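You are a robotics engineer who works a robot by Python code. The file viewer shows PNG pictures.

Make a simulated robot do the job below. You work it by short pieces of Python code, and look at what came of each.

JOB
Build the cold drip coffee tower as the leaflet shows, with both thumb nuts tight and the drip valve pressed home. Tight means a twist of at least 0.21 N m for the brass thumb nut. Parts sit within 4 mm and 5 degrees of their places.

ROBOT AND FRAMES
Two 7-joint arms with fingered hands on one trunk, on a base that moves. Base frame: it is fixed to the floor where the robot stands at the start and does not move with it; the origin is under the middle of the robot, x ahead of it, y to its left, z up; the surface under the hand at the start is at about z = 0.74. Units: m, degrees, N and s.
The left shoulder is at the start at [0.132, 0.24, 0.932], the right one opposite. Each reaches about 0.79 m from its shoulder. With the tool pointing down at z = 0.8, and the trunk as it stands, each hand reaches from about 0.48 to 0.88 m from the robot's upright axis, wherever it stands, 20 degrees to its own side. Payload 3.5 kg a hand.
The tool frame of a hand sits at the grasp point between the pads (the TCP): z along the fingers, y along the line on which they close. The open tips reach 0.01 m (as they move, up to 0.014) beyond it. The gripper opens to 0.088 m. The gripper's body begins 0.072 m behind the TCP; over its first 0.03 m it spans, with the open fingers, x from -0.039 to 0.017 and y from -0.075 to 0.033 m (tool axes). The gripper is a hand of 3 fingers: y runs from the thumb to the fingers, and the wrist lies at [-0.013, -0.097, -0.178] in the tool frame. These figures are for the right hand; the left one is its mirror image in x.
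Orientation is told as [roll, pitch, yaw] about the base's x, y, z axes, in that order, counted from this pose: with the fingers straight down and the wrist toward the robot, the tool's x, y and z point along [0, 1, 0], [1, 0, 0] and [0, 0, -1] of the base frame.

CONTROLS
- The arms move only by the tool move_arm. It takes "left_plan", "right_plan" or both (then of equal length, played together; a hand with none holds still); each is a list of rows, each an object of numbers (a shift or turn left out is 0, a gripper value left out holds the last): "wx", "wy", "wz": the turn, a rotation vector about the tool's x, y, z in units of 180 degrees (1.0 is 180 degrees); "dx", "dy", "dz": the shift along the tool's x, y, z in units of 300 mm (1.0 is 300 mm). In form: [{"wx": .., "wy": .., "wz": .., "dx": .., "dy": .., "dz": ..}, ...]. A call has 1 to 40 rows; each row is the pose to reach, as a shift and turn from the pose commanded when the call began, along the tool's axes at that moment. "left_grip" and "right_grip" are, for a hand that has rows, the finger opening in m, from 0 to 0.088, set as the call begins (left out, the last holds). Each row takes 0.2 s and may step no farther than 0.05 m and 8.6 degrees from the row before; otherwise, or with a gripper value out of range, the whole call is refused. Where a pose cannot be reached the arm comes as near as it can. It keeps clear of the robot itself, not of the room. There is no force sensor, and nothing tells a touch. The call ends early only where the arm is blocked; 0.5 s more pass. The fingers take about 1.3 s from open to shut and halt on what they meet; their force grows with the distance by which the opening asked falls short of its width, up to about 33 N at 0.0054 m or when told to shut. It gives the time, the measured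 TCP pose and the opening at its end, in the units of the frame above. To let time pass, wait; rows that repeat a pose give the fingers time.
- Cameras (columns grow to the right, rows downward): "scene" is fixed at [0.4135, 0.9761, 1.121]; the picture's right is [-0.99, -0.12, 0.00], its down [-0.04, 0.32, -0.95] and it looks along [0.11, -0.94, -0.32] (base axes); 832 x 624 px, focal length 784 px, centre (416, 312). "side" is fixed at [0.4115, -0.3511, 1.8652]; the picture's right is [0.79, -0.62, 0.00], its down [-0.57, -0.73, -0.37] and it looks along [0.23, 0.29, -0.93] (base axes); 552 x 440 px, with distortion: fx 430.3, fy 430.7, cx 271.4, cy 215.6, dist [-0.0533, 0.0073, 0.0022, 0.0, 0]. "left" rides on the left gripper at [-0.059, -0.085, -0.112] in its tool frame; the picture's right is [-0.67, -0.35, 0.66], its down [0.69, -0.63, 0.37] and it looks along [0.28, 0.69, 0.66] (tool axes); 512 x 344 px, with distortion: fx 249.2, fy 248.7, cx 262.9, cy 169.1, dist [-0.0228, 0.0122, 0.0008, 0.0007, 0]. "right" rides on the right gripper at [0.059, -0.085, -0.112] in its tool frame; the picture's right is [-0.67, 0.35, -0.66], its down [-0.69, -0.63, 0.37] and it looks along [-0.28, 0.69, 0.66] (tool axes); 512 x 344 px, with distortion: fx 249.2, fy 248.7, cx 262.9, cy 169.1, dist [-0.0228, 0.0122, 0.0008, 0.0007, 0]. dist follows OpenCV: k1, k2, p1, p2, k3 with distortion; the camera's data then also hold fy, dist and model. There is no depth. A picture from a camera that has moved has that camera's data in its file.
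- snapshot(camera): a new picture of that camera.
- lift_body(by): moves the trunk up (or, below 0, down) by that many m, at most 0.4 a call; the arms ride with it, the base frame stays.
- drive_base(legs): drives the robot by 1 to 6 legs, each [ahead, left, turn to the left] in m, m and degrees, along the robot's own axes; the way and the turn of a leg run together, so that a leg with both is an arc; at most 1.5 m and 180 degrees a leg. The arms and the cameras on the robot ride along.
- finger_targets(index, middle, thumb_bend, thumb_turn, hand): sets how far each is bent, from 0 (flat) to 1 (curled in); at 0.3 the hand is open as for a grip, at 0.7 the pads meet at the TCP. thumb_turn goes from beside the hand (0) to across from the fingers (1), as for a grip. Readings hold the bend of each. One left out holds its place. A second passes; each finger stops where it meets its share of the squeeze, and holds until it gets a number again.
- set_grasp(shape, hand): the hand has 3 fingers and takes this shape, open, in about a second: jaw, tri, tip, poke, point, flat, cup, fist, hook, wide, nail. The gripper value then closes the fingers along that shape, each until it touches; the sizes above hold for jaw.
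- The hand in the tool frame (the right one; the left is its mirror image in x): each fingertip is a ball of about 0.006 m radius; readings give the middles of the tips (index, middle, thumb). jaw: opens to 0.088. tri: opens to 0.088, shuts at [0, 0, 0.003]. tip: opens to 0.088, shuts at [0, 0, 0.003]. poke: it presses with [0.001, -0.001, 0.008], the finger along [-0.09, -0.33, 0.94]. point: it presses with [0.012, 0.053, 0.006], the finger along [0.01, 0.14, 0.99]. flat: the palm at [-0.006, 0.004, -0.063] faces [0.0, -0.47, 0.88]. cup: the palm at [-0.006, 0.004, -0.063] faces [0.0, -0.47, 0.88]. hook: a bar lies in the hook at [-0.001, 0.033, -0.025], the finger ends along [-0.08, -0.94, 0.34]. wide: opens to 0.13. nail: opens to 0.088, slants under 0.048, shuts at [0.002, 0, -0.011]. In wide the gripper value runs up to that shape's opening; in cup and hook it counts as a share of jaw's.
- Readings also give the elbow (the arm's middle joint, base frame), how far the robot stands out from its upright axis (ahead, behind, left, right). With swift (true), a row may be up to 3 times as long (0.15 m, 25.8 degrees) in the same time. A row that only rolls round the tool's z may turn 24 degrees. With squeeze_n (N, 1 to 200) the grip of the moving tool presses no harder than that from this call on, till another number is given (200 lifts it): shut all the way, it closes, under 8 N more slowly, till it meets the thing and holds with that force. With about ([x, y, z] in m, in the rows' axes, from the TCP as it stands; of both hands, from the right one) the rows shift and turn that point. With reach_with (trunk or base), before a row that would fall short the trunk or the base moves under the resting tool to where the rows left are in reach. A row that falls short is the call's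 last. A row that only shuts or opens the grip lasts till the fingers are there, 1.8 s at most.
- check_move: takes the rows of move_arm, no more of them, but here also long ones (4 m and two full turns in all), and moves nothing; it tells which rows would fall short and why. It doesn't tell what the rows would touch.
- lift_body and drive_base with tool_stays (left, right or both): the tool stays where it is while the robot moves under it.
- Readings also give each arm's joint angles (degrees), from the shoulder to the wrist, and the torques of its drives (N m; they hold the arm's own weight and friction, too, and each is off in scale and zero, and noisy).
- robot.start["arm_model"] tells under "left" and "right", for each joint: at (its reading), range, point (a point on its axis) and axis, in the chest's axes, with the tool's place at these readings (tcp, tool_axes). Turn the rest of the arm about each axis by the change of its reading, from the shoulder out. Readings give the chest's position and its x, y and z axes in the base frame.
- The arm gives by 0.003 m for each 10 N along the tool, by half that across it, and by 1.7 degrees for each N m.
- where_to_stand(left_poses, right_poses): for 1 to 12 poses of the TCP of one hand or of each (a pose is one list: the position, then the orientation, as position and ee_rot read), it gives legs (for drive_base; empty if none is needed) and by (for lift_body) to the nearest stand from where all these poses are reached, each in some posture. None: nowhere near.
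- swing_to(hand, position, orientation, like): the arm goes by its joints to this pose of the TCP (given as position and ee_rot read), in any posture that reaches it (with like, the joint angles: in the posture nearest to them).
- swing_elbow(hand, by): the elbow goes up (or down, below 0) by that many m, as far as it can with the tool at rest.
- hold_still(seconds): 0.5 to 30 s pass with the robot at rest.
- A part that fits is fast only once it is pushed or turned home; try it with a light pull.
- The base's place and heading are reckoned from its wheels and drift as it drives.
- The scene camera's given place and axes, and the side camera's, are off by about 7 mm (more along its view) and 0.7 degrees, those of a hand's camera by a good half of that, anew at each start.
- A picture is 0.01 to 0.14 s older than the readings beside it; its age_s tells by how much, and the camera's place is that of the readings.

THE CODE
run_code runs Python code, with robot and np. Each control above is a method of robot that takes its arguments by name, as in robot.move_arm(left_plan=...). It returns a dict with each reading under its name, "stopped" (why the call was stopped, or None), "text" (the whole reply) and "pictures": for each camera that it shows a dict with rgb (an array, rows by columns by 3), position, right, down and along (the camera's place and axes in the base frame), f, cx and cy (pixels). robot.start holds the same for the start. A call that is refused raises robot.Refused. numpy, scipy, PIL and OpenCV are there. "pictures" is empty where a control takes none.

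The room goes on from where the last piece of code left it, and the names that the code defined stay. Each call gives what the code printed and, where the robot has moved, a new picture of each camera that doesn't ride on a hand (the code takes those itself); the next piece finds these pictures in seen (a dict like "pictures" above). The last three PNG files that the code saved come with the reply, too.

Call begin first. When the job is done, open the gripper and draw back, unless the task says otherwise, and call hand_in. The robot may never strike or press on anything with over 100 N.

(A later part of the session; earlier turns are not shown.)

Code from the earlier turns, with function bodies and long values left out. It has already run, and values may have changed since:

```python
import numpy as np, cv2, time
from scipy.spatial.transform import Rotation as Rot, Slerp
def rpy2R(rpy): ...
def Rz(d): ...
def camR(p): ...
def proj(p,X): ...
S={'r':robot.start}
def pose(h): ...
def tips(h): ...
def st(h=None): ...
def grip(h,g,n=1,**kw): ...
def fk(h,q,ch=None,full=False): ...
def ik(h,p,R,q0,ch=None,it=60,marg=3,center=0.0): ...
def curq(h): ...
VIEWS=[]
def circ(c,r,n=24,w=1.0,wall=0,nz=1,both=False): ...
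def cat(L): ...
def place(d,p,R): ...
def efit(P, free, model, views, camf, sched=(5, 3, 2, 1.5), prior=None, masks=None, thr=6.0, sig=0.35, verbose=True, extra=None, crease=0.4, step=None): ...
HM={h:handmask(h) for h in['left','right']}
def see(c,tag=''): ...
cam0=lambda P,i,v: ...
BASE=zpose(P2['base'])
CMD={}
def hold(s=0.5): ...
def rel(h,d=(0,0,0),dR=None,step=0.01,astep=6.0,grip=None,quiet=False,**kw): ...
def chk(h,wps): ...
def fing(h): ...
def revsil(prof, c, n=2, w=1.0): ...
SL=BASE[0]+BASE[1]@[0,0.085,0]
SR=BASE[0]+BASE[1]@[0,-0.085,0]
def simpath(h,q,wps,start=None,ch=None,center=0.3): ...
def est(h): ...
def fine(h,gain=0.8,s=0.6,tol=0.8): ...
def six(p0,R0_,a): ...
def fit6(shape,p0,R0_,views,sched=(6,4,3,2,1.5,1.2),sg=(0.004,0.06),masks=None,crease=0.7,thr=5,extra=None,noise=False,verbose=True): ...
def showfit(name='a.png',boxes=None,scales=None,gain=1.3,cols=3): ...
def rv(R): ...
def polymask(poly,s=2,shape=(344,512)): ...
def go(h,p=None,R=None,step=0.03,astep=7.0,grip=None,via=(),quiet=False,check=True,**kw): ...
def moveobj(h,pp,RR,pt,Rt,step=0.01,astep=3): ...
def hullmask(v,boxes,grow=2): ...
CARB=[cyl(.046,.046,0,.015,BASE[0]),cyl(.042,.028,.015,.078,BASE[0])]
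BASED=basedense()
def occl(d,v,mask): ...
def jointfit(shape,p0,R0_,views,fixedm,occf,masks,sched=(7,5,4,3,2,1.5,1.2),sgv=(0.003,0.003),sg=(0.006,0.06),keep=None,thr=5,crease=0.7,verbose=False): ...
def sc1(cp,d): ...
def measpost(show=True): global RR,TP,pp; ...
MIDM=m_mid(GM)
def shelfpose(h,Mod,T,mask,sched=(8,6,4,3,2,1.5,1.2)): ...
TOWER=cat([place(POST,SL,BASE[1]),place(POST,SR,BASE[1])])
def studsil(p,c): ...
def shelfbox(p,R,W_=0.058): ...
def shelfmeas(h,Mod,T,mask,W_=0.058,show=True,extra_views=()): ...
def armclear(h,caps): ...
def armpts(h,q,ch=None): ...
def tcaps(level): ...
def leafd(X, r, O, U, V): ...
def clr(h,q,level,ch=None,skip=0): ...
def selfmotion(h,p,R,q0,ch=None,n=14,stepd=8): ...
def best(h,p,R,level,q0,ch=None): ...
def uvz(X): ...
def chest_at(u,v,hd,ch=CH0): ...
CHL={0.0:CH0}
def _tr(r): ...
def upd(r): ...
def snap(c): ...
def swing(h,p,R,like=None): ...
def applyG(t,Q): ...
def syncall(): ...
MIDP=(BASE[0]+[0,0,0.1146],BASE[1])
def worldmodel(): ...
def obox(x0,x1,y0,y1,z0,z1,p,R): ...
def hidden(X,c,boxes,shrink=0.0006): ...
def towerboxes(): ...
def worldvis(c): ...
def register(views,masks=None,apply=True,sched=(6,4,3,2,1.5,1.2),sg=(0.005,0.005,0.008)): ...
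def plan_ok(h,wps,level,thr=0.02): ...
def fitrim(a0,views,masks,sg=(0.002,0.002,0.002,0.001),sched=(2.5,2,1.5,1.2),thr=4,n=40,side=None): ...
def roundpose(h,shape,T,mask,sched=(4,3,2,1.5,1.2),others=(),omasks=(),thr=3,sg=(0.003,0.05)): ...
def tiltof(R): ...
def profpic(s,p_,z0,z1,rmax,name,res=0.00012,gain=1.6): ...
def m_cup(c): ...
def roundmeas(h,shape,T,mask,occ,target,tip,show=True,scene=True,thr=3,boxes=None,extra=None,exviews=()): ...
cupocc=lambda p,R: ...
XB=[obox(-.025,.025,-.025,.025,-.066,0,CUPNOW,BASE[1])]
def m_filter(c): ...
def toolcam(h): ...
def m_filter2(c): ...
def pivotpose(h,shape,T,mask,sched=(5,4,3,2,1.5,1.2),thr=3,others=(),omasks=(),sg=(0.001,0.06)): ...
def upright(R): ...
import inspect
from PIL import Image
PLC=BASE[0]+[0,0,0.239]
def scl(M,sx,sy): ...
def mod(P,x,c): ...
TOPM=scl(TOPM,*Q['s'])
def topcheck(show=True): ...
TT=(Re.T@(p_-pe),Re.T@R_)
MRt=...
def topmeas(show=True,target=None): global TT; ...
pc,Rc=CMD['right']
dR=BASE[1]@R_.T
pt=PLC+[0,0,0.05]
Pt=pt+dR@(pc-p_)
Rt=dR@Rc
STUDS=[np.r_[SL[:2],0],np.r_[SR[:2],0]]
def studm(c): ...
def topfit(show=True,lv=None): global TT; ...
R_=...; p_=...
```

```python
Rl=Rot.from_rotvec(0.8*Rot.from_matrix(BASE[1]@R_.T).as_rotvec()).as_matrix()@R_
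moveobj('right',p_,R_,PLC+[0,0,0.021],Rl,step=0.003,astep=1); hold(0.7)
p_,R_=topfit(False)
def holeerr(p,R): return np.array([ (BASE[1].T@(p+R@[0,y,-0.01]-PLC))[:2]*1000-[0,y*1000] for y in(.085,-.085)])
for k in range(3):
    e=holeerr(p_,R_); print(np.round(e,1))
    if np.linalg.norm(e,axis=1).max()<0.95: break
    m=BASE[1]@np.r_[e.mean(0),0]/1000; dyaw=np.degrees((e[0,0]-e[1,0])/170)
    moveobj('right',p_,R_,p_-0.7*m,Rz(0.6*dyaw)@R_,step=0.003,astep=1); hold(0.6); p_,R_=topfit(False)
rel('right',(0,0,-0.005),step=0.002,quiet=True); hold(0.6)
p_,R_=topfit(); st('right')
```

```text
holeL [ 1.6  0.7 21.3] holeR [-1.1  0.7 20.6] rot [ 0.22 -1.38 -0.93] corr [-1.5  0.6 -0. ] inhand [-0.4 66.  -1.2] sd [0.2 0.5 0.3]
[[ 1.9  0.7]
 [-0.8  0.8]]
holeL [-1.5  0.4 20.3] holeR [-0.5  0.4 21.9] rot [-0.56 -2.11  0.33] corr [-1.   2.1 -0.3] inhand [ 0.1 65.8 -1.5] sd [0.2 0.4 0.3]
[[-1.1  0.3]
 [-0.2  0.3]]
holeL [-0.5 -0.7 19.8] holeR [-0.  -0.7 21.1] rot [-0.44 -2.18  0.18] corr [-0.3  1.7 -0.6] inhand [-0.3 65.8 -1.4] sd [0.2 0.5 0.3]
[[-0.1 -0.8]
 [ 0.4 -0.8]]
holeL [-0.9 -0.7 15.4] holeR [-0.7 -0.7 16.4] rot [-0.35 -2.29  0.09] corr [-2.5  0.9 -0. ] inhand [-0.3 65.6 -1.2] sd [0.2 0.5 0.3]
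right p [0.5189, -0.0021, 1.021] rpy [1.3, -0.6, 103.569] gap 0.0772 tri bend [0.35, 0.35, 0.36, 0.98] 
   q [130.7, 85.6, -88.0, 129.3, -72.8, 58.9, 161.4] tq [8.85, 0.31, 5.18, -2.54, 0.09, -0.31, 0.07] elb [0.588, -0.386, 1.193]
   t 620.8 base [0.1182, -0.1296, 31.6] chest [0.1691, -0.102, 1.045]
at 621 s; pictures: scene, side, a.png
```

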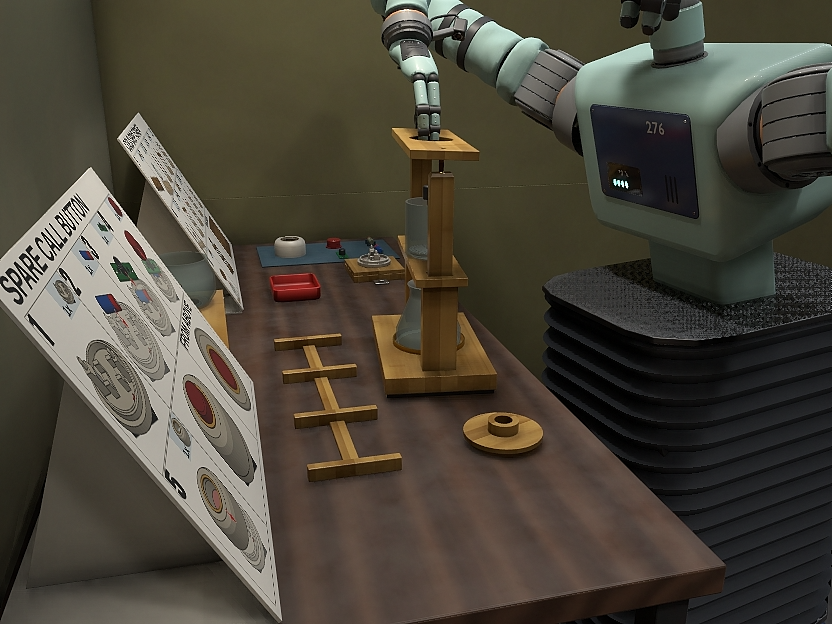

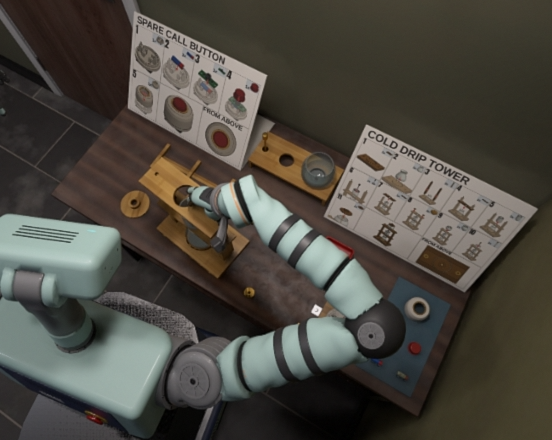

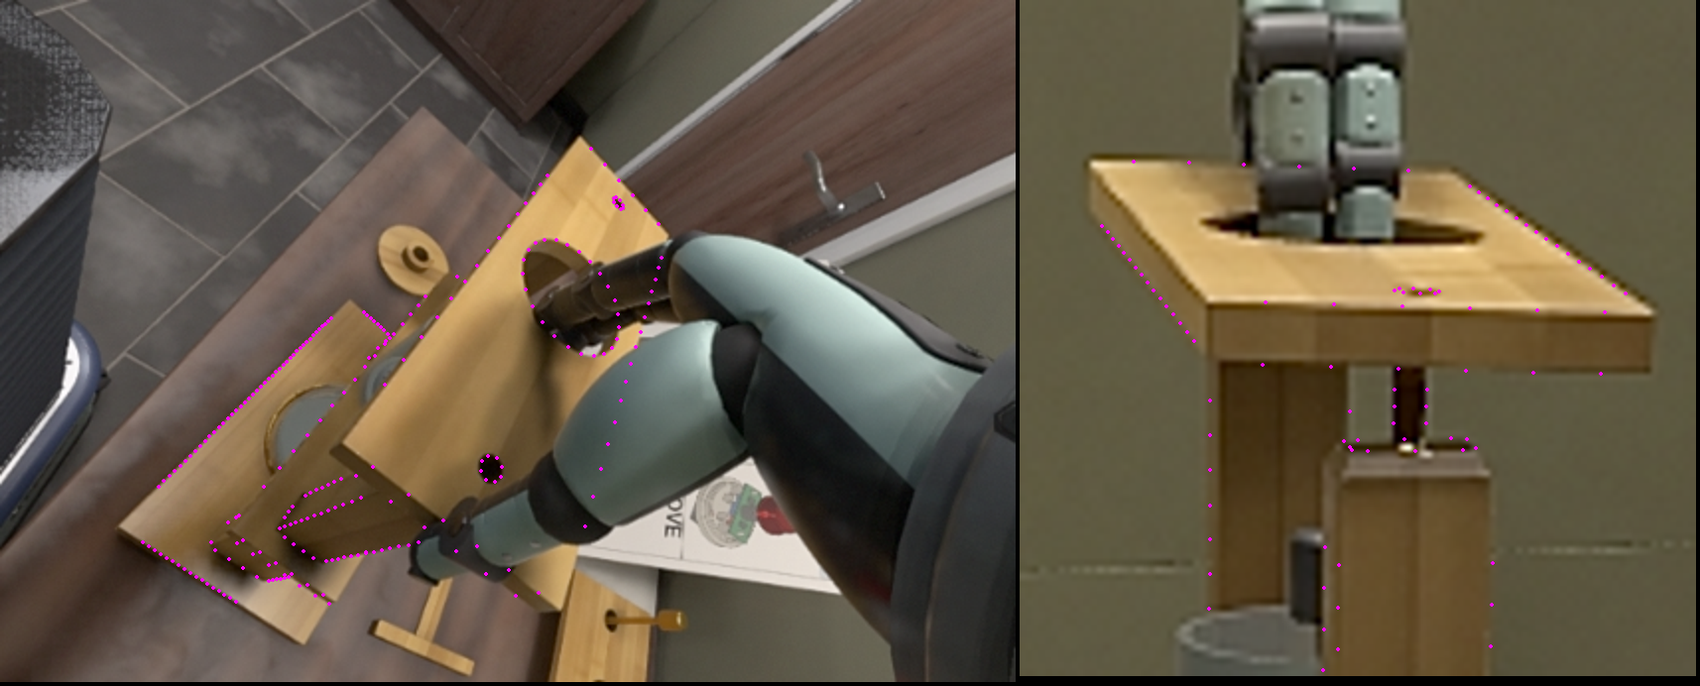

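```python
rel('right',(0.0003,0.0004,-0.005),step=0.002,quiet=True); hold(0.6)
p_,R_=topfit(False)
if abs(rv(BASE[1].T@R_)[0])<1.2:
    rel('right',(0,0,-0.006),step=0.002,quiet=True); hold(0.6)
    p_,R_=topfit()
st('right')
```

```text
holeL [-0.9 -0.1  9.9] holeR [-0.7 -0.1 11. ] rot [-0.39 -2.41  0.08] corr [-0.8  0.4 -0.8] inhand [-0.2 66.  -1.1] sd [0.2 0.4 0.2]
holeL [-0.1 -0.1  4.1] holeR [-0.4 -0.1  5.1] rot [-0.34 -2.43 -0.11] corr [-1.1  1.4 -1. ] inhand [-0.2 65.7 -1.1] sd [0.2 0.5 0.2]
right p [0.5183, -0.0018, 1.0095] rpy [1.3, -0.6, 103.569] gap 0.0772 tri bend [0.35, 0.35, 0.36, 0.98] 
   q [129.5, 85.4, -88.7, 130.3, -74.0, 57.1, 162.4] tq [9.0, 0.39, 5.24, -2.62, 0.11, -0.3, 0.08] elb [0.587, -0.381, 1.19]
   t 623.8 base [0.1182, -0.1296, 31.6] chest [0.1691, -0.102, 1.045]
at 624 s; pictures: scene, side, a.png
```

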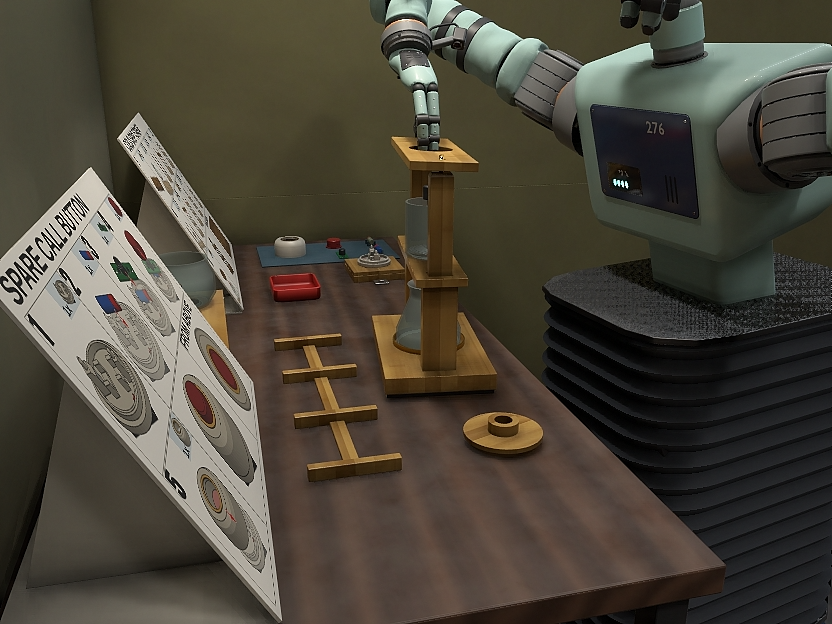

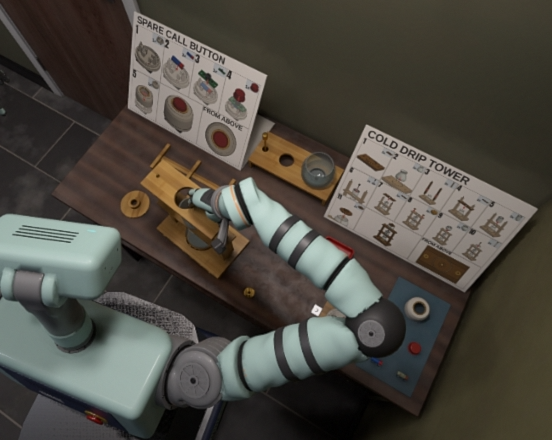

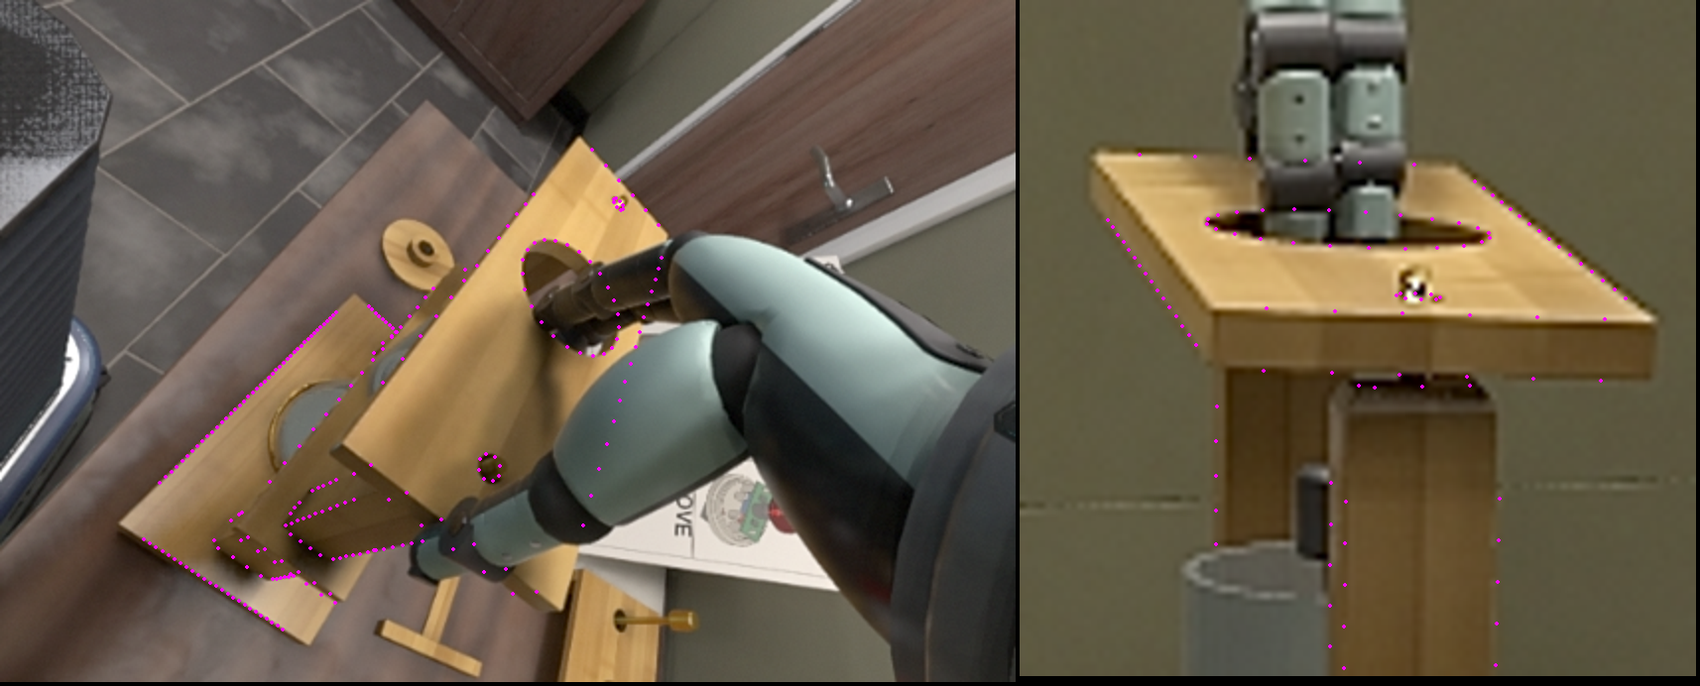

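```python
rel('right',(0,0,-0.0045),dR=Rot.from_rotvec(BASE[1]@[0,np.radians(0.8),0]).as_matrix(),step=0.0015,quiet=True); hold(0.6)
p_,R_=topfit(False)
grip('right',0.088,4); hold(0.5); fing('right')
rel('right',(0,0,0.02),step=0.004); rel('right',(0,0,0.04),step=0.012); hold(0.6)
v=see('right'); s=see('scene')
FX=cat([TOWER,place(BASED,*BASE)])
p_,R_=jointfit(TOPM,PLC,BASE[1],[v,s],FX,lambda p,R: shelfbox(p,R,0.073)+CARB,[HM['right'],None],sgv=(0.0015,0.002),sched=(4,3,2.5,2,1.5,1.2))
print(np.round(BASE[1].T@(p_-PLC)*1000,1),rv(BASE[1].T@R_))
u=proj(s,p_)[0]; showfit(boxes=[(0,0,512,344),(u[0]-50,u[1]-35,u[0]+55,u[1]+70)],scales=[2,6.5],cols=2)
```

```text
holeL [0.7 0.3 0.2] holeR [-0.4  0.4  0.3] rot [-0.06 -1.7  -0.37] corr [-1.7 -0.  -1. ] inhand [-0.3 65.9 -1.2] sd [0.2 0.4 0.2]
  gap 0.086 bend [0.31, 0.3, 0.3, 0.97] tips [[0.007, 0.049, 0.0019], [-0.0081, 0.0496, 0.0031], [-0.0002, -0.0495, 0.0008]]
[ 0.5 -0.2 -0.1] [-0.07  0.14  0.13]
at 632 s; pictures: scene, side, a.png
```

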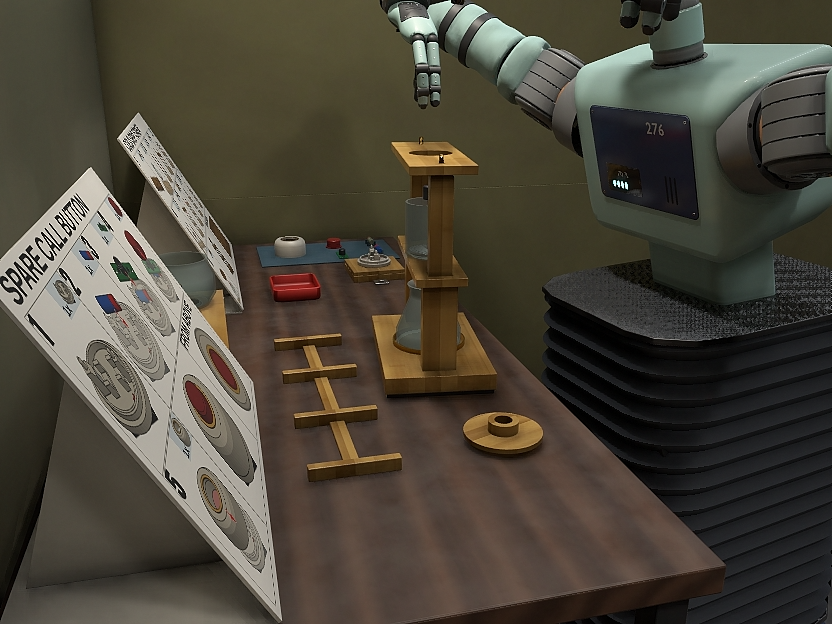

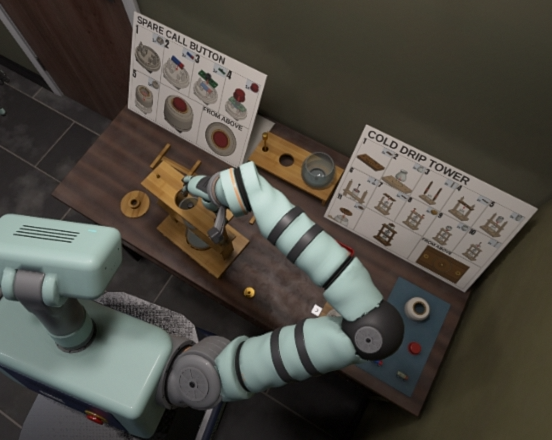

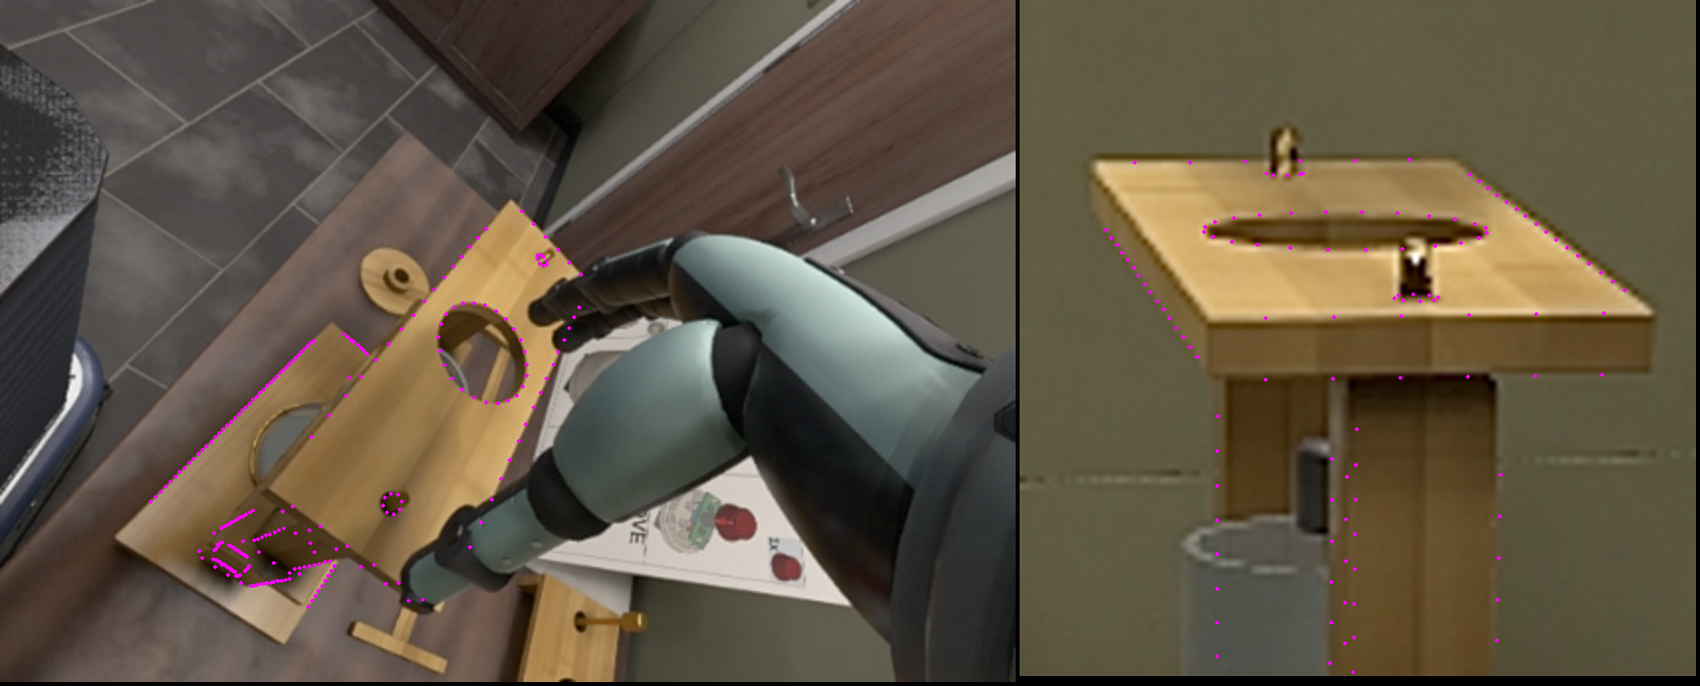

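```python
TOPNOW=(p_.copy(),R_.copy())
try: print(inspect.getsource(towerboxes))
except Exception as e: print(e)
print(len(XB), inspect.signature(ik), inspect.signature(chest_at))
NUT=[np.array([0.5088,-0.1367,0.753]),np.array([0.5566,-0.2884,0.753])]
def yawrange(h,p,y0,q0,ch,level=2,skip=0):
    q,e=ik(h,p,rpy2R([0,0,y0]),q0,ch,it=60,center=0.3)
    if e>1e-3: return None
    out=[]; 
    for sg in(-1,1):
        qq=q.copy(); y=y0
        while abs(y-y0)<400:
            q2,e=ik(h,p,rpy2R([0,0,y+sg*10]),qq,ch,it=20,center=0.3)
            if e>1e-3 or np.abs(q2-qq).max()>40: break
            qq=q2; y+=sg*10
        out.append(y)
    return out
qr=np.array([125.9,47,-85.6,84.6,-66.8,120.2,45.1])
import time; t0=time.time()
for u,vv,hd in[(0.06,-0.165,31.6),(-0.02,-0.15,25),(-0.1,-0.15,21.5)]:
    for lf in(0.1,0.2,0.3):
        ch=chest_at(u,vv,hd,CHL[lf])
        print(u,lf,'SR',yawrange('right',np.r_[SR[:2],1.018],-180,qr,ch),'SL',yawrange('right',np.r_[SL[:2],1.018],-220,qr,ch),'n1',yawrange('right',NUT[0],-170,qr,ch),'n2',yawrange('right',NUT[1],-150,qr,ch))
print(time.time()-t0)
```

```text
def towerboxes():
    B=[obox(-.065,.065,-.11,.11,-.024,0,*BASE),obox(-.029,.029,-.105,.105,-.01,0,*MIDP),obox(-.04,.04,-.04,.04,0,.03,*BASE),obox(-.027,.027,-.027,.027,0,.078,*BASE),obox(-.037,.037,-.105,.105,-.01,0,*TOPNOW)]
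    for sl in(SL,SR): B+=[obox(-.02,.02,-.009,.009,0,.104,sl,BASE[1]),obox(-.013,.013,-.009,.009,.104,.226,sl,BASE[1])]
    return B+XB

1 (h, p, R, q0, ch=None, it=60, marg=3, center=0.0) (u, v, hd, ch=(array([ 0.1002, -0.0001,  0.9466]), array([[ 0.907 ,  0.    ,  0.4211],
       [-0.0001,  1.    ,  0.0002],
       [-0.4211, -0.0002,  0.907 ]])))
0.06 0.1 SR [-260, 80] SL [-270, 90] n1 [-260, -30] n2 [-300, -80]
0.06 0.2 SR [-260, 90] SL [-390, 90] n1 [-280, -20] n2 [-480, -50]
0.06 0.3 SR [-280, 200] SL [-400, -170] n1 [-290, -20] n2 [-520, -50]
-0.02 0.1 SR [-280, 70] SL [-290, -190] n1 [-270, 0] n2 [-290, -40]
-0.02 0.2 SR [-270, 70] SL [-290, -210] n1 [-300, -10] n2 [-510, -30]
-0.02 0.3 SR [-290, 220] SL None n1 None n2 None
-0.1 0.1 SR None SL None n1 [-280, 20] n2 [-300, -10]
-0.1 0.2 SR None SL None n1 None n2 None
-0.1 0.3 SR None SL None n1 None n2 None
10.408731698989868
at 632 s; pictures: none, as the robot has not moved
```

```python
Rn=rpy2R([0,0,-200]); pc,Rc=CMD['right']
wps=[(np.array([0.56,-0.10,1.075]),rpy2R([0,0,-225])),(np.array([0.535,-0.17,1.04]),Rn),(np.array([0.52,-0.15,0.90]),Rn),(NUT[0]+[0,0,0.07],Rn),(NUT[0]+[0,0,0.0],Rn)]
for x in simpath('right',curq('right'),wps): print(x, np.round(clr('right',np.array(x[0],float),2),3), np.round(fk('right',np.array(x[0],float),None,True)[2][3],2))
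ok=plan_ok('right',wps,2); t=chk('right',wps); print(t)
```

```text
([124, 95, -78, 114, -61, 97, 98], np.float64(0.0)) [0.044 0.337] [ 0.57 -0.43  1.17]
([116, 103, -74, 121, -63, 113, 66], np.float64(0.0)) [0.096 0.345] [ 0.55 -0.46  1.16]
([98, 99, -81, 133, -66, 84, 73], np.float64(0.0)) [0.064 0.282] [ 0.57 -0.45  1.13]
([89, 91, -85, 133, -73, 70, 78], np.float64(0.0)) [0.046 0.252] [ 0.6  -0.43  1.1 ]
([80, 85, -88, 129, -79, 62, 78], np.float64(0.0)) [0.049 0.224] [ 0.61 -0.41  1.06]
  planned clearance tower/leaflets [0.024 0.224] [  95.   84. -107.  129.  -72.   55.   76.]
every row is in reach
right fingertips at the last pose, as now bent (base frame): [[0.457, -0.128, 0.752], [0.461, -0.113, 0.751], [0.552, -0.156, 0.753]]
at 632 s; pictures: scene, side
```

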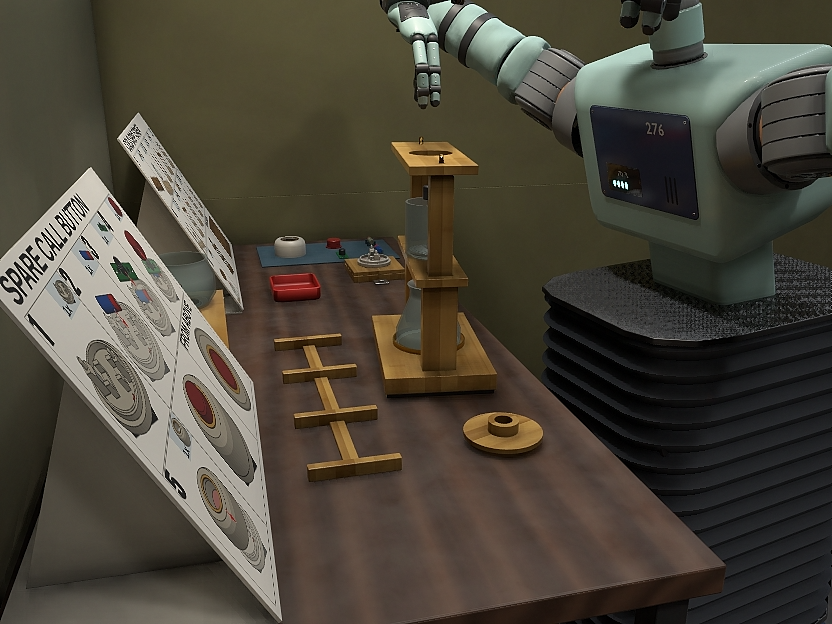

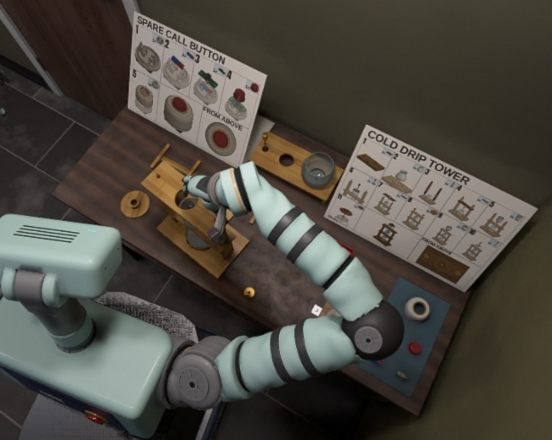

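```python
go('right',*wps[1],via=wps[:1],grip=0.04)
go('right',*wps[2]); hold(0.5); n1=see('right'); print(clr('right',curq('right'),2))
go('right',NUT[0]+[0,0,0.04],Rn,step=0.02); fine('right'); pe,Re,n2=est('right'); st('right'); print(clr('right',curq('right'),2))
def zc(v,P,hw,size=560):
    u=proj(v,P)[0]; box=(int(u[0]-hw),int(u[1]-hw),int(u[0]+hw),int(u[1]+hw))
    return Image.fromarray(v['rgb']).crop(box).resize((size,size),Image.BICUBIC)
def row(ims,name='a.png'):
    W=Image.new('RGB',(sum(i.width+4 for i in ims),max(i.height for i in ims))); x=0
    for i in ims: W.paste(i,(x,0)); x+=i.width+4
    W.save(name)
row([Image.fromarray(n2['rgb']).resize((834,560),Image.LANCZOS),zc(n1,NUT[0],25),zc(n2,NUT[0],35)])
```

```text
(np.float64(0.06396035141514156), np.float64(0.2844021737878812))
  fine [ 0.3 -0.1  3.1] [-0.24  0.    0.03] -> [ 0.6  0.7 -0.9] [0.27 0.1  0.04]
right p [0.5088, -0.1372, 0.7923] rpy [-0.2, -0.2, 160.069] gap 0.0401 tri bend [0.52, 0.52, 0.52, 1.0] 
   q [99.2, 89.0, -103.6, 132.5, -70.7, 60.6, 76.2] tq [8.17, 3.42, 4.41, 0.6, 0.29, 0.15, 0.06] elb [0.604, -0.412, 1.111]
   t 639.4 base [0.1182, -0.1296, 31.6] chest [0.169, -0.1005, 1.0454]
(np.float64(0.04587015539293718), np.float64(0.24750817902441669))
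at 639 s; pictures: scene, side, a.png
```

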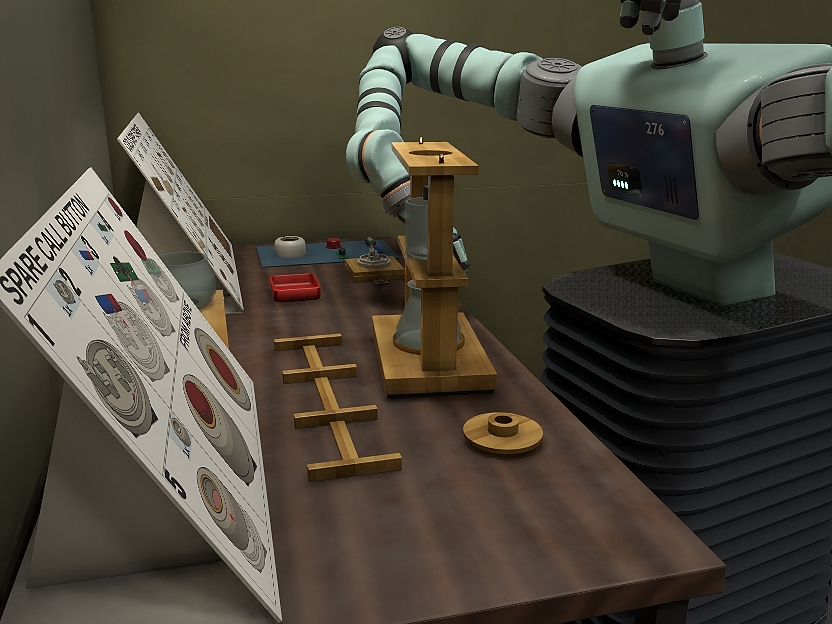

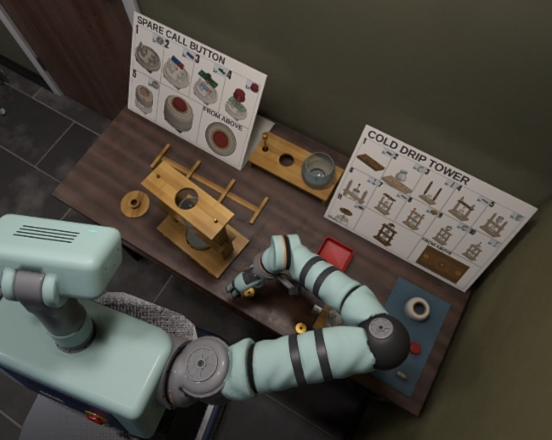

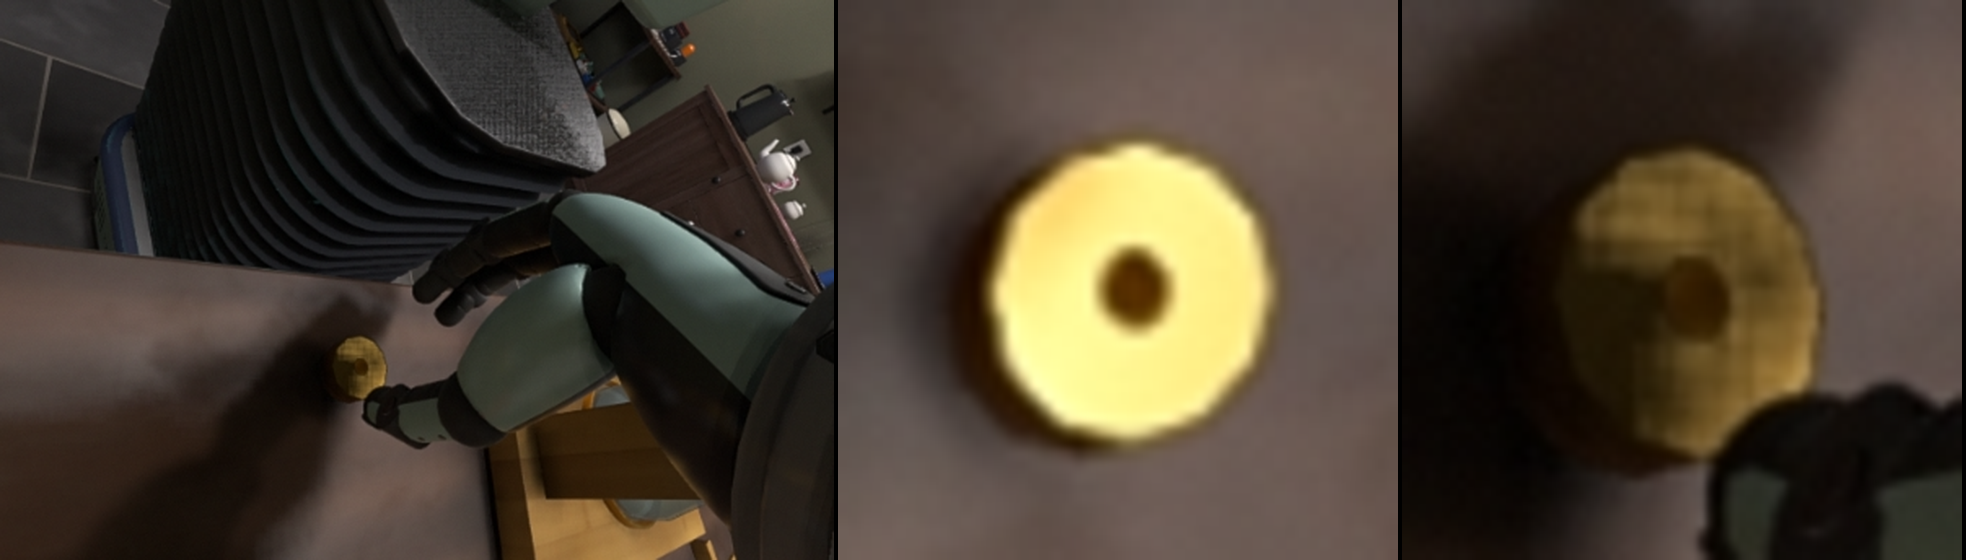

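```python
print({k:(np.shape(x), x[:2]) for k,x in circ(np.zeros(3),0.01,n=4,wall=1).items()})
print({k:(np.shape(x), x[:2]) for k,x in TOPM.items()})
print(len(VIEWS))
cands=[]
for i,v in enumerate(VIEWS):
    if v['h'] not in('left','right'): continue
    vv=v
    for j,N in enumerate(NUT):
        try: u=proj(vv,N)[0]
        except Exception as e: continue
        d=N-np.array(vv['position']); dist=np.linalg.norm(d)
        if 10<u[0]<500 and 10<u[1]<334 and d@np.array(vv['along'])>0 and not HM[v['h']][int(u[1]),int(u[0])]:
            el=np.degrees(np.arcsin(-d[2]/dist))
            if dist<0.42: cands.append((round(el),round(dist,2),i,j))
print(sorted(cands)[:20])
```

```text
{'X': ((4, 3), array([[0.01, 0.  , 0.  ],
       [0.  , 0.01, 0.  ]])), 'T': ((4, 3), array([[-0.,  1.,  0.],
       [-1.,  0.,  0.]])), 'N1': ((4, 3), array([[0., 0., 1.],
       [0., 0., 1.]])), 'N2': ((4, 3), array([[1., 0., 0.],
       [0., 1., 0.]])), 'k': ((4,), array([0, 0])), 'w': ((4,), array([1., 1.]))}
{'X': ((128, 3), array([[-0.0279, -0.1048, -0.01  ],
       [-0.0167, -0.1048, -0.01  ]])), 'T': ((128, 3), array([[1., 0., 0.],
       [1., 0., 0.]])), 'N1': ((128, 3), array([[-0., -1., -0.],
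       [-0., -1., -0.]])), 'N2': ((128, 3), array([[-0., -0., -1.],
       [-0., -0., -1.]])), 'k': ((128,), array([0, 0])), 'w': ((128,), array([1., 1.]))}
93
[(14, np.float64(0.41), 45, 1), (21, np.float64(0.28), 45, 0), (35, np.float64(0.34), 39, 0), (38, np.float64(0.36), 38, 0), (41, np.float64(0.39), 21, 0), (44, np.float64(0.25), 84, 0), (44, np.float64(0.25), 85, 0), (44, np.float64(0.25), 86, 0), (44, np.float64(0.25), 87, 0), (46, np.float64(0.32), 42, 1), (46, np.float64(0.32), 43, 1), (46, np.float64(0.32), 44, 1), (46, np.float64(0.32), 46, 1), (46, np.float64(0.32), 47, 1), (46, np.float64(0.32), 48, 1), (46, np.float64(0.32), 49, 1), (46, np.float64(0.32), 50, 1), (46, np.float64(0.32), 51, 1), (46, np.float64(0.32), 52, 1), (46, np.float64(0.32), 53, 1)]
at 639 s; pictures: none, as the robot has not moved
```

```python
def zb(v,P,hw,size=480,g=0.7):
    im=np.asarray(zc(v,P,hw,size)).astype(float)/255
    return Image.fromarray((np.clip(im**g,0,1)*255).astype(np.uint8))
row([zb(VIEWS[45],NUT[0]-[0,0,0.005],20),zb(VIEWS[39],NUT[0]-[0,0,0.005],16),zb(VIEWS[85],NUT[0]-[0,0,0.005],22),zb(n2,NUT[0],35,g=0.45)])
```

```text
at 639 s; pictures: a.png
```

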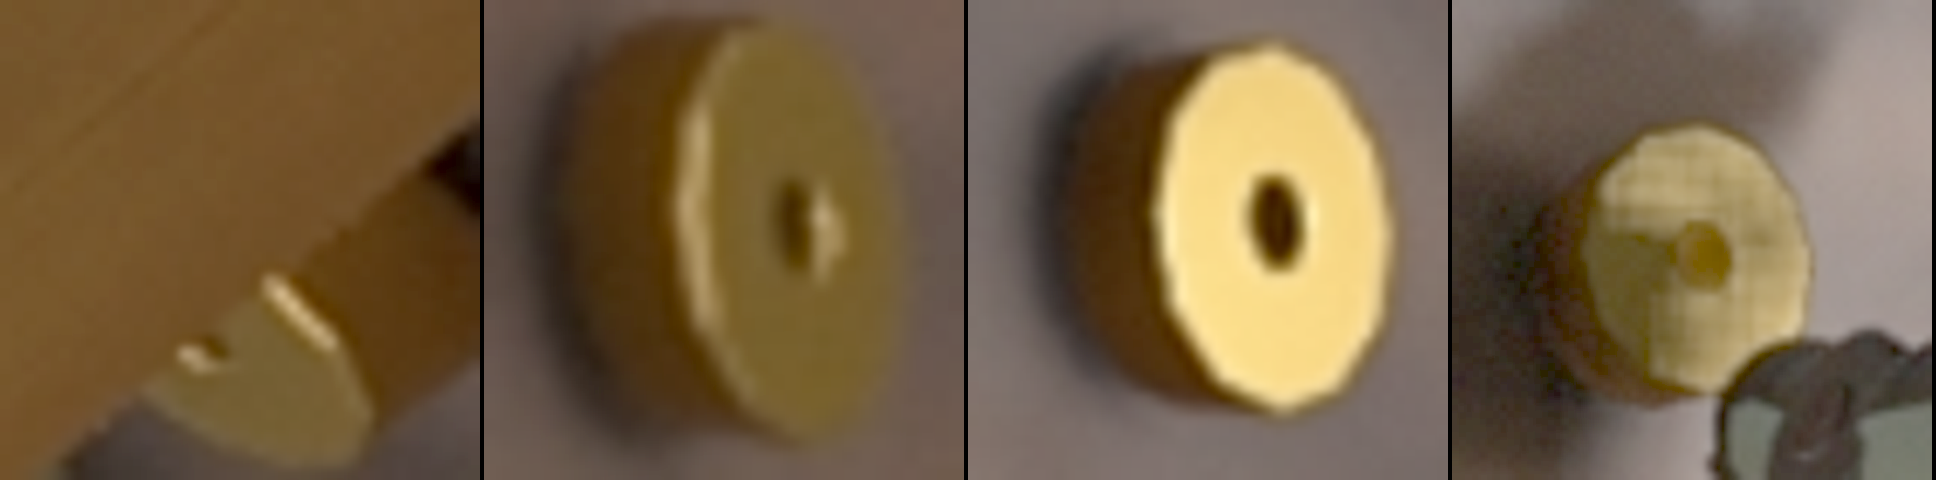

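```python
def nutm(ra=0.0126,th=0.009,rh=0.003,vert=True):
    X=[];T=[];N1=[];N2=[];w=[]; hs=ra*np.tan(np.pi/12)
    for i in range(12):
        a=i*np.pi/6; n=np.array([np.cos(a),np.sin(a),0]); t=np.array([-np.sin(a),np.cos(a),0]); a2=a+np.pi/6; n2_=np.array([np.cos(a2),np.sin(a2),0])
        for s_ in(-0.5,0,0.5):
            X.append(ra*n+s_*hs*t); T.append(t); N1.append([0,0,1]); N2.append(n); w.append(1)
            X.append(ra*n+s_*hs*t-[0,0,th]); T.append(t); N1.append([0,0,-1]); N2.append(n); w.append(0.7)
    d=dict(X=np.array(X),T=np.array(T),N1=np.array(N1,float),N2=np.array(N2,float),k=np.zeros(len(X),int),w=np.array(w,float))
    h=circ(np.zeros(3),rh,n=12,wall=-1)
    return cat([d,h])
MR40=polymask([(512,344),(512,172),(480,165),(400,120),(345,112),(300,132),(250,162),(250,186),(268,202),(285,200),(276,225),(222,232),(218,255),(255,280),(300,280),(375,235),(440,300),(450,344)])
vs_=[n1,n2,VIEWS[85],VIEWS[39]]
PP=dict(a=np.zeros(3),ph=np.array([0.0]),s=np.array([0.0126,0.009,0.003])); fr=dict(a=[0.004]*3,ph=[0.5],s=[0.002,0.003,0.001])
for i,x in enumerate(vs_): PP[f'n#{i}']=np.zeros(6); fr[f'n#{i}']=[0.0007 if i<2 else 0.002]*3+[0.0015]*3
res=[]
for ph in(0,0.13,0.26,0.39):
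    PP['ph']=np.array([ph])
    mod=lambda P,x,c: place(nutm(*P['s']),NUT[0]+P['a'],Rz(np.degrees(P['ph'][0])))
    Q,sd,M=efit(PP,fr,mod,vs_,cam0,sched=(3,2.5,2,1.5,1.2,1),masks=[MR40,MR40,None,None],crease=0.7,thr=3); print(Q['a']*1000,np.degrees(Q['ph'])%30,Q['s']*1000,sd['a']*1000,np.degrees(sd['ph']))
S['fit']=dict(Q=Q,sd=sd,mod=mod,views=vs_)
bx=[]
for x in vs_:
    u=proj(x,NUT[0]-[0,0,0.004])[0]; bx.append((u[0]-26,u[1]-26,u[0]+26,u[1]+26))
showfit(boxes=bx,scales=[9]*4,cols=4)
```

```text
n 224 med|r| 0.134 inl 0.9
[0.4006 0.2754 0.5508] [0.3319] [13.2451 10.9533  3.2861] [0.708  0.7981 1.3976] [2.6998]
n 221 med|r| 0.135 inl 0.89
[0.4049 0.2718 0.5764] [0.2839] [13.2341 10.9468  3.2934] [0.708  0.7985 1.3983] [2.7262]
n 211 med|r| 0.143 inl 0.92
[0.3786 0.2721 0.5255] [29.3778] [13.2598 10.8187  3.2857] [0.711  0.7999 1.4036] [2.8168]
n 217 med|r| 0.139 inl 0.89
[0.3566 0.2809 0.5098] [29.7917] [13.2395 10.9162  3.2854] [0.7089 0.7989 1.3992] [2.7588]
at 639 s; pictures: a.png
```

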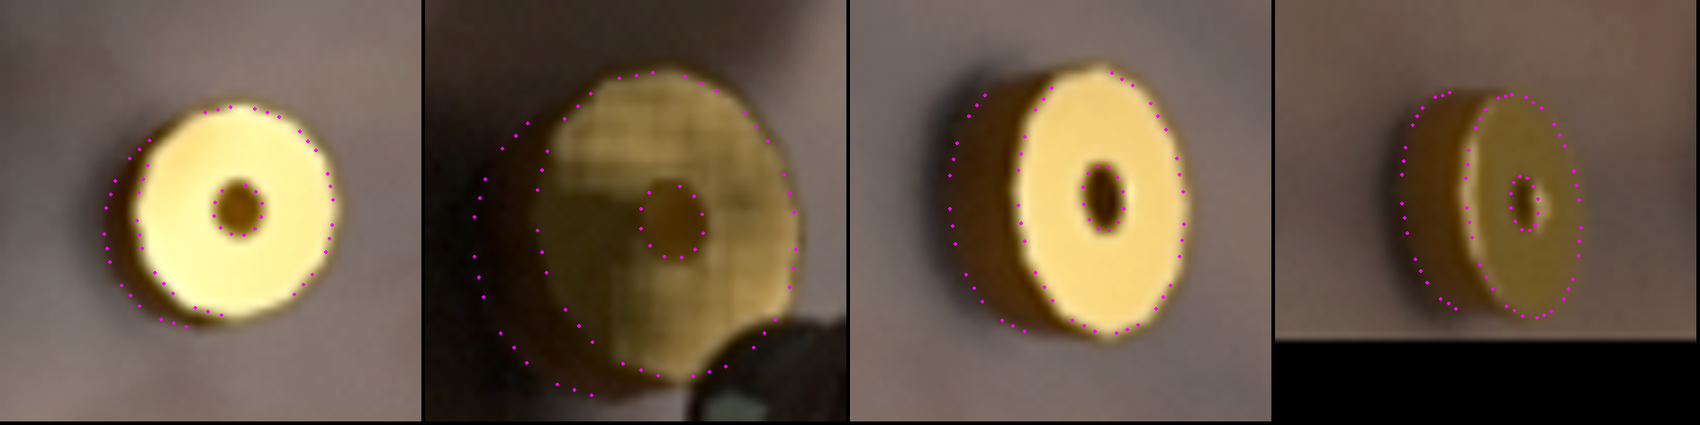

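```python
NUTM=nutm(0.01325,0.0105,0.0033)
NUT[0]=NUT[0]+Q['a']; NUT[0][2]=0.7535
Rn=rpy2R([0,0,-210])
print(plan_ok('right',[(NUT[0]+[0,0,0.02],Rn),(NUT[0],Rn)],2))
go('right',NUT[0]+[0,0,0.018],Rn,step=0.01,astep=4); fine('right')
def nutcheck(N,ph=0.0,show=True,mask=None):
    pe,Re,v=est('right')
    p_,R_=fit6(NUTM,N,Rz(ph),[v],masks=[MR40 if mask is None else mask],sched=(5,4,3,2,1.5,1.2),sg=[0.003,0.003,0.0007,0.002,0.002,0.1],verbose=False,thr=3)
    p,R=pose('right'); T=(tips('right')-p)@R@Re.T+pe
    print('nut seen',np.round((p_-N)*1000,1),'ph',np.round(rv(R_)[2],1),'tcp-nut',np.round((pe-p_)*1000,1)); print('tips rel nut (tool axes xy, up)',np.round((T-p_)@Re*[1,1,-1]*1000,1).tolist())
    if show:
        u=proj(v,p_)[0]; showfit(boxes=[(u[0]-70,u[1]-70,u[0]+70,u[1]+70)],scales=[5],cols=1)
    return p_,R_,pe
p_,R_,pe=nutcheck(NUT[0])
```

```text
planned clearance tower/leaflets [0.046 0.233] [  93.   87. -106.  131.  -72.   48.   85.]
True
Traceback (most recent call last):
  File "code132", line 6, in <module>
    go('right',NUT[0]+[0,0,0.018],Rn,step=0.01,astep=4); fine('right')
    ~~^^^^^^^^^^^^^^^^^^^^^^^^^^^^^^^^^^^^^^^^^^^^^^^^^
  File "code43", line 9, in go
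    t=chk(h,P if len(P)<=40 else wps)
TypeError: row() takes from 1 to 2 positional arguments but 4 were given
at 639 s; pictures: none, as the robot has not moved
```

```python
import dis, types
hrow=row
def gl(code):
    s_=set(i.argval for i in dis.get_instructions(code) if i.opname=='LOAD_GLOBAL')
    for c_ in code.co_consts:
        if isinstance(c_,types.CodeType): s_|=gl(c_)
    return s_
mine=set('row scl zc zb topcheck X Q M D PP fr mod n1 n2 W A s v u t up pt tl tr ims d x ok res ph bx qr cands el dist vv hd e m k g f o off name dy lf ch yw dz P Rm sd im im1 im2 box sc hw z va sa v1 v2 vs_ q0 q wps pc Rc Rg pg p1 R1 pe Re TT Pt Rt dR Rl Rn FX N j i t0 NUT PLC STUDS studm topfit topmeas holeerr nutm yawrange dyaw MRt MR40 NUTM'.split())
for nm,fn in list(globals().items()):
    if isinstance(fn,types.FunctionType) and fn.__code__.co_filename.startswith('code'):
        num=int(fn.__code__.co_filename[4:])
        if num<110:
            c_=gl(fn.__code__)&mine
            if c_: print(nm,fn.__code__.co_filename,c_)
dis.dis(chk)
```

```text
m_base code20 {'box'}
m_post code20 {'box'}
basedense code50 {'box'}
  36           RESUME                   0

  37           LOAD_GLOBAL              0 (CMD)
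               LOAD_FAST                0 (h)
               BINARY_SUBSCR
               UNPACK_SEQUENCE          2
               STORE_FAST_STORE_FAST   35 (p0, Ra)

  38           LOAD_GLOBAL              2 (robot)
               LOAD_ATTR                4 (check_move)
               PUSH_NULL
               LOAD_CONST               3 (())
               BUILD_MAP                0
               LOAD_FAST                0 (h)
               LOAD_CONST               1 ('_plan')
               BINARY_OP                0 (+)
               LOAD_FAST                1 (wps)
               GET_ITER
               LOAD_FAST_AND_CLEAR      4 (p)
               LOAD_FAST_AND_CLEAR      5 (R)
               SWAP                     3
       L1:     BUILD_LIST               0
               SWAP                     2
               GET_ITER
       L2:     FOR_ITER                42 (to L3)
               UNPACK_SEQUENCE          2
               STORE_FAST_STORE_FAST   69 (p, R)
               LOAD_GLOBAL              7 (row + NULL)
               LOAD_FAST_LOAD_FAST     35 (p0, Ra)
               LOAD_GLOBAL              8 (np)
               LOAD_ATTR               11 (array + NULL|self)
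               LOAD_FAST                4 (p)
               LOAD_GLOBAL             12 (float)
               CALL                     2
               LOAD_FAST                5 (R)
               CALL                     4
               LIST_APPEND              2
               JUMP_BACKWARD           44 (to L2)
       L3:     END_FOR
               POP_TOP
       L4:     SWAP                     3
               STORE_FAST               5 (R)
               STORE_FAST               4 (p)
               BUILD_MAP                1
               DICT_MERGE               1
               CALL_FUNCTION_EX         1
               LOAD_CONST               2 ('text')
               BINARY_SUBSCR
               RETURN_VALUE

  --   L5:     SWAP                     2
               POP_TOP

  38           SWAP                     3
               STORE_FAST               5 (R)
               STORE_FAST               4 (p)
               RERAISE                  0
ExceptionTable:
  L1 to L4 -> L5 [8]
at 639 s; pictures: none, as the robot has not moved
```

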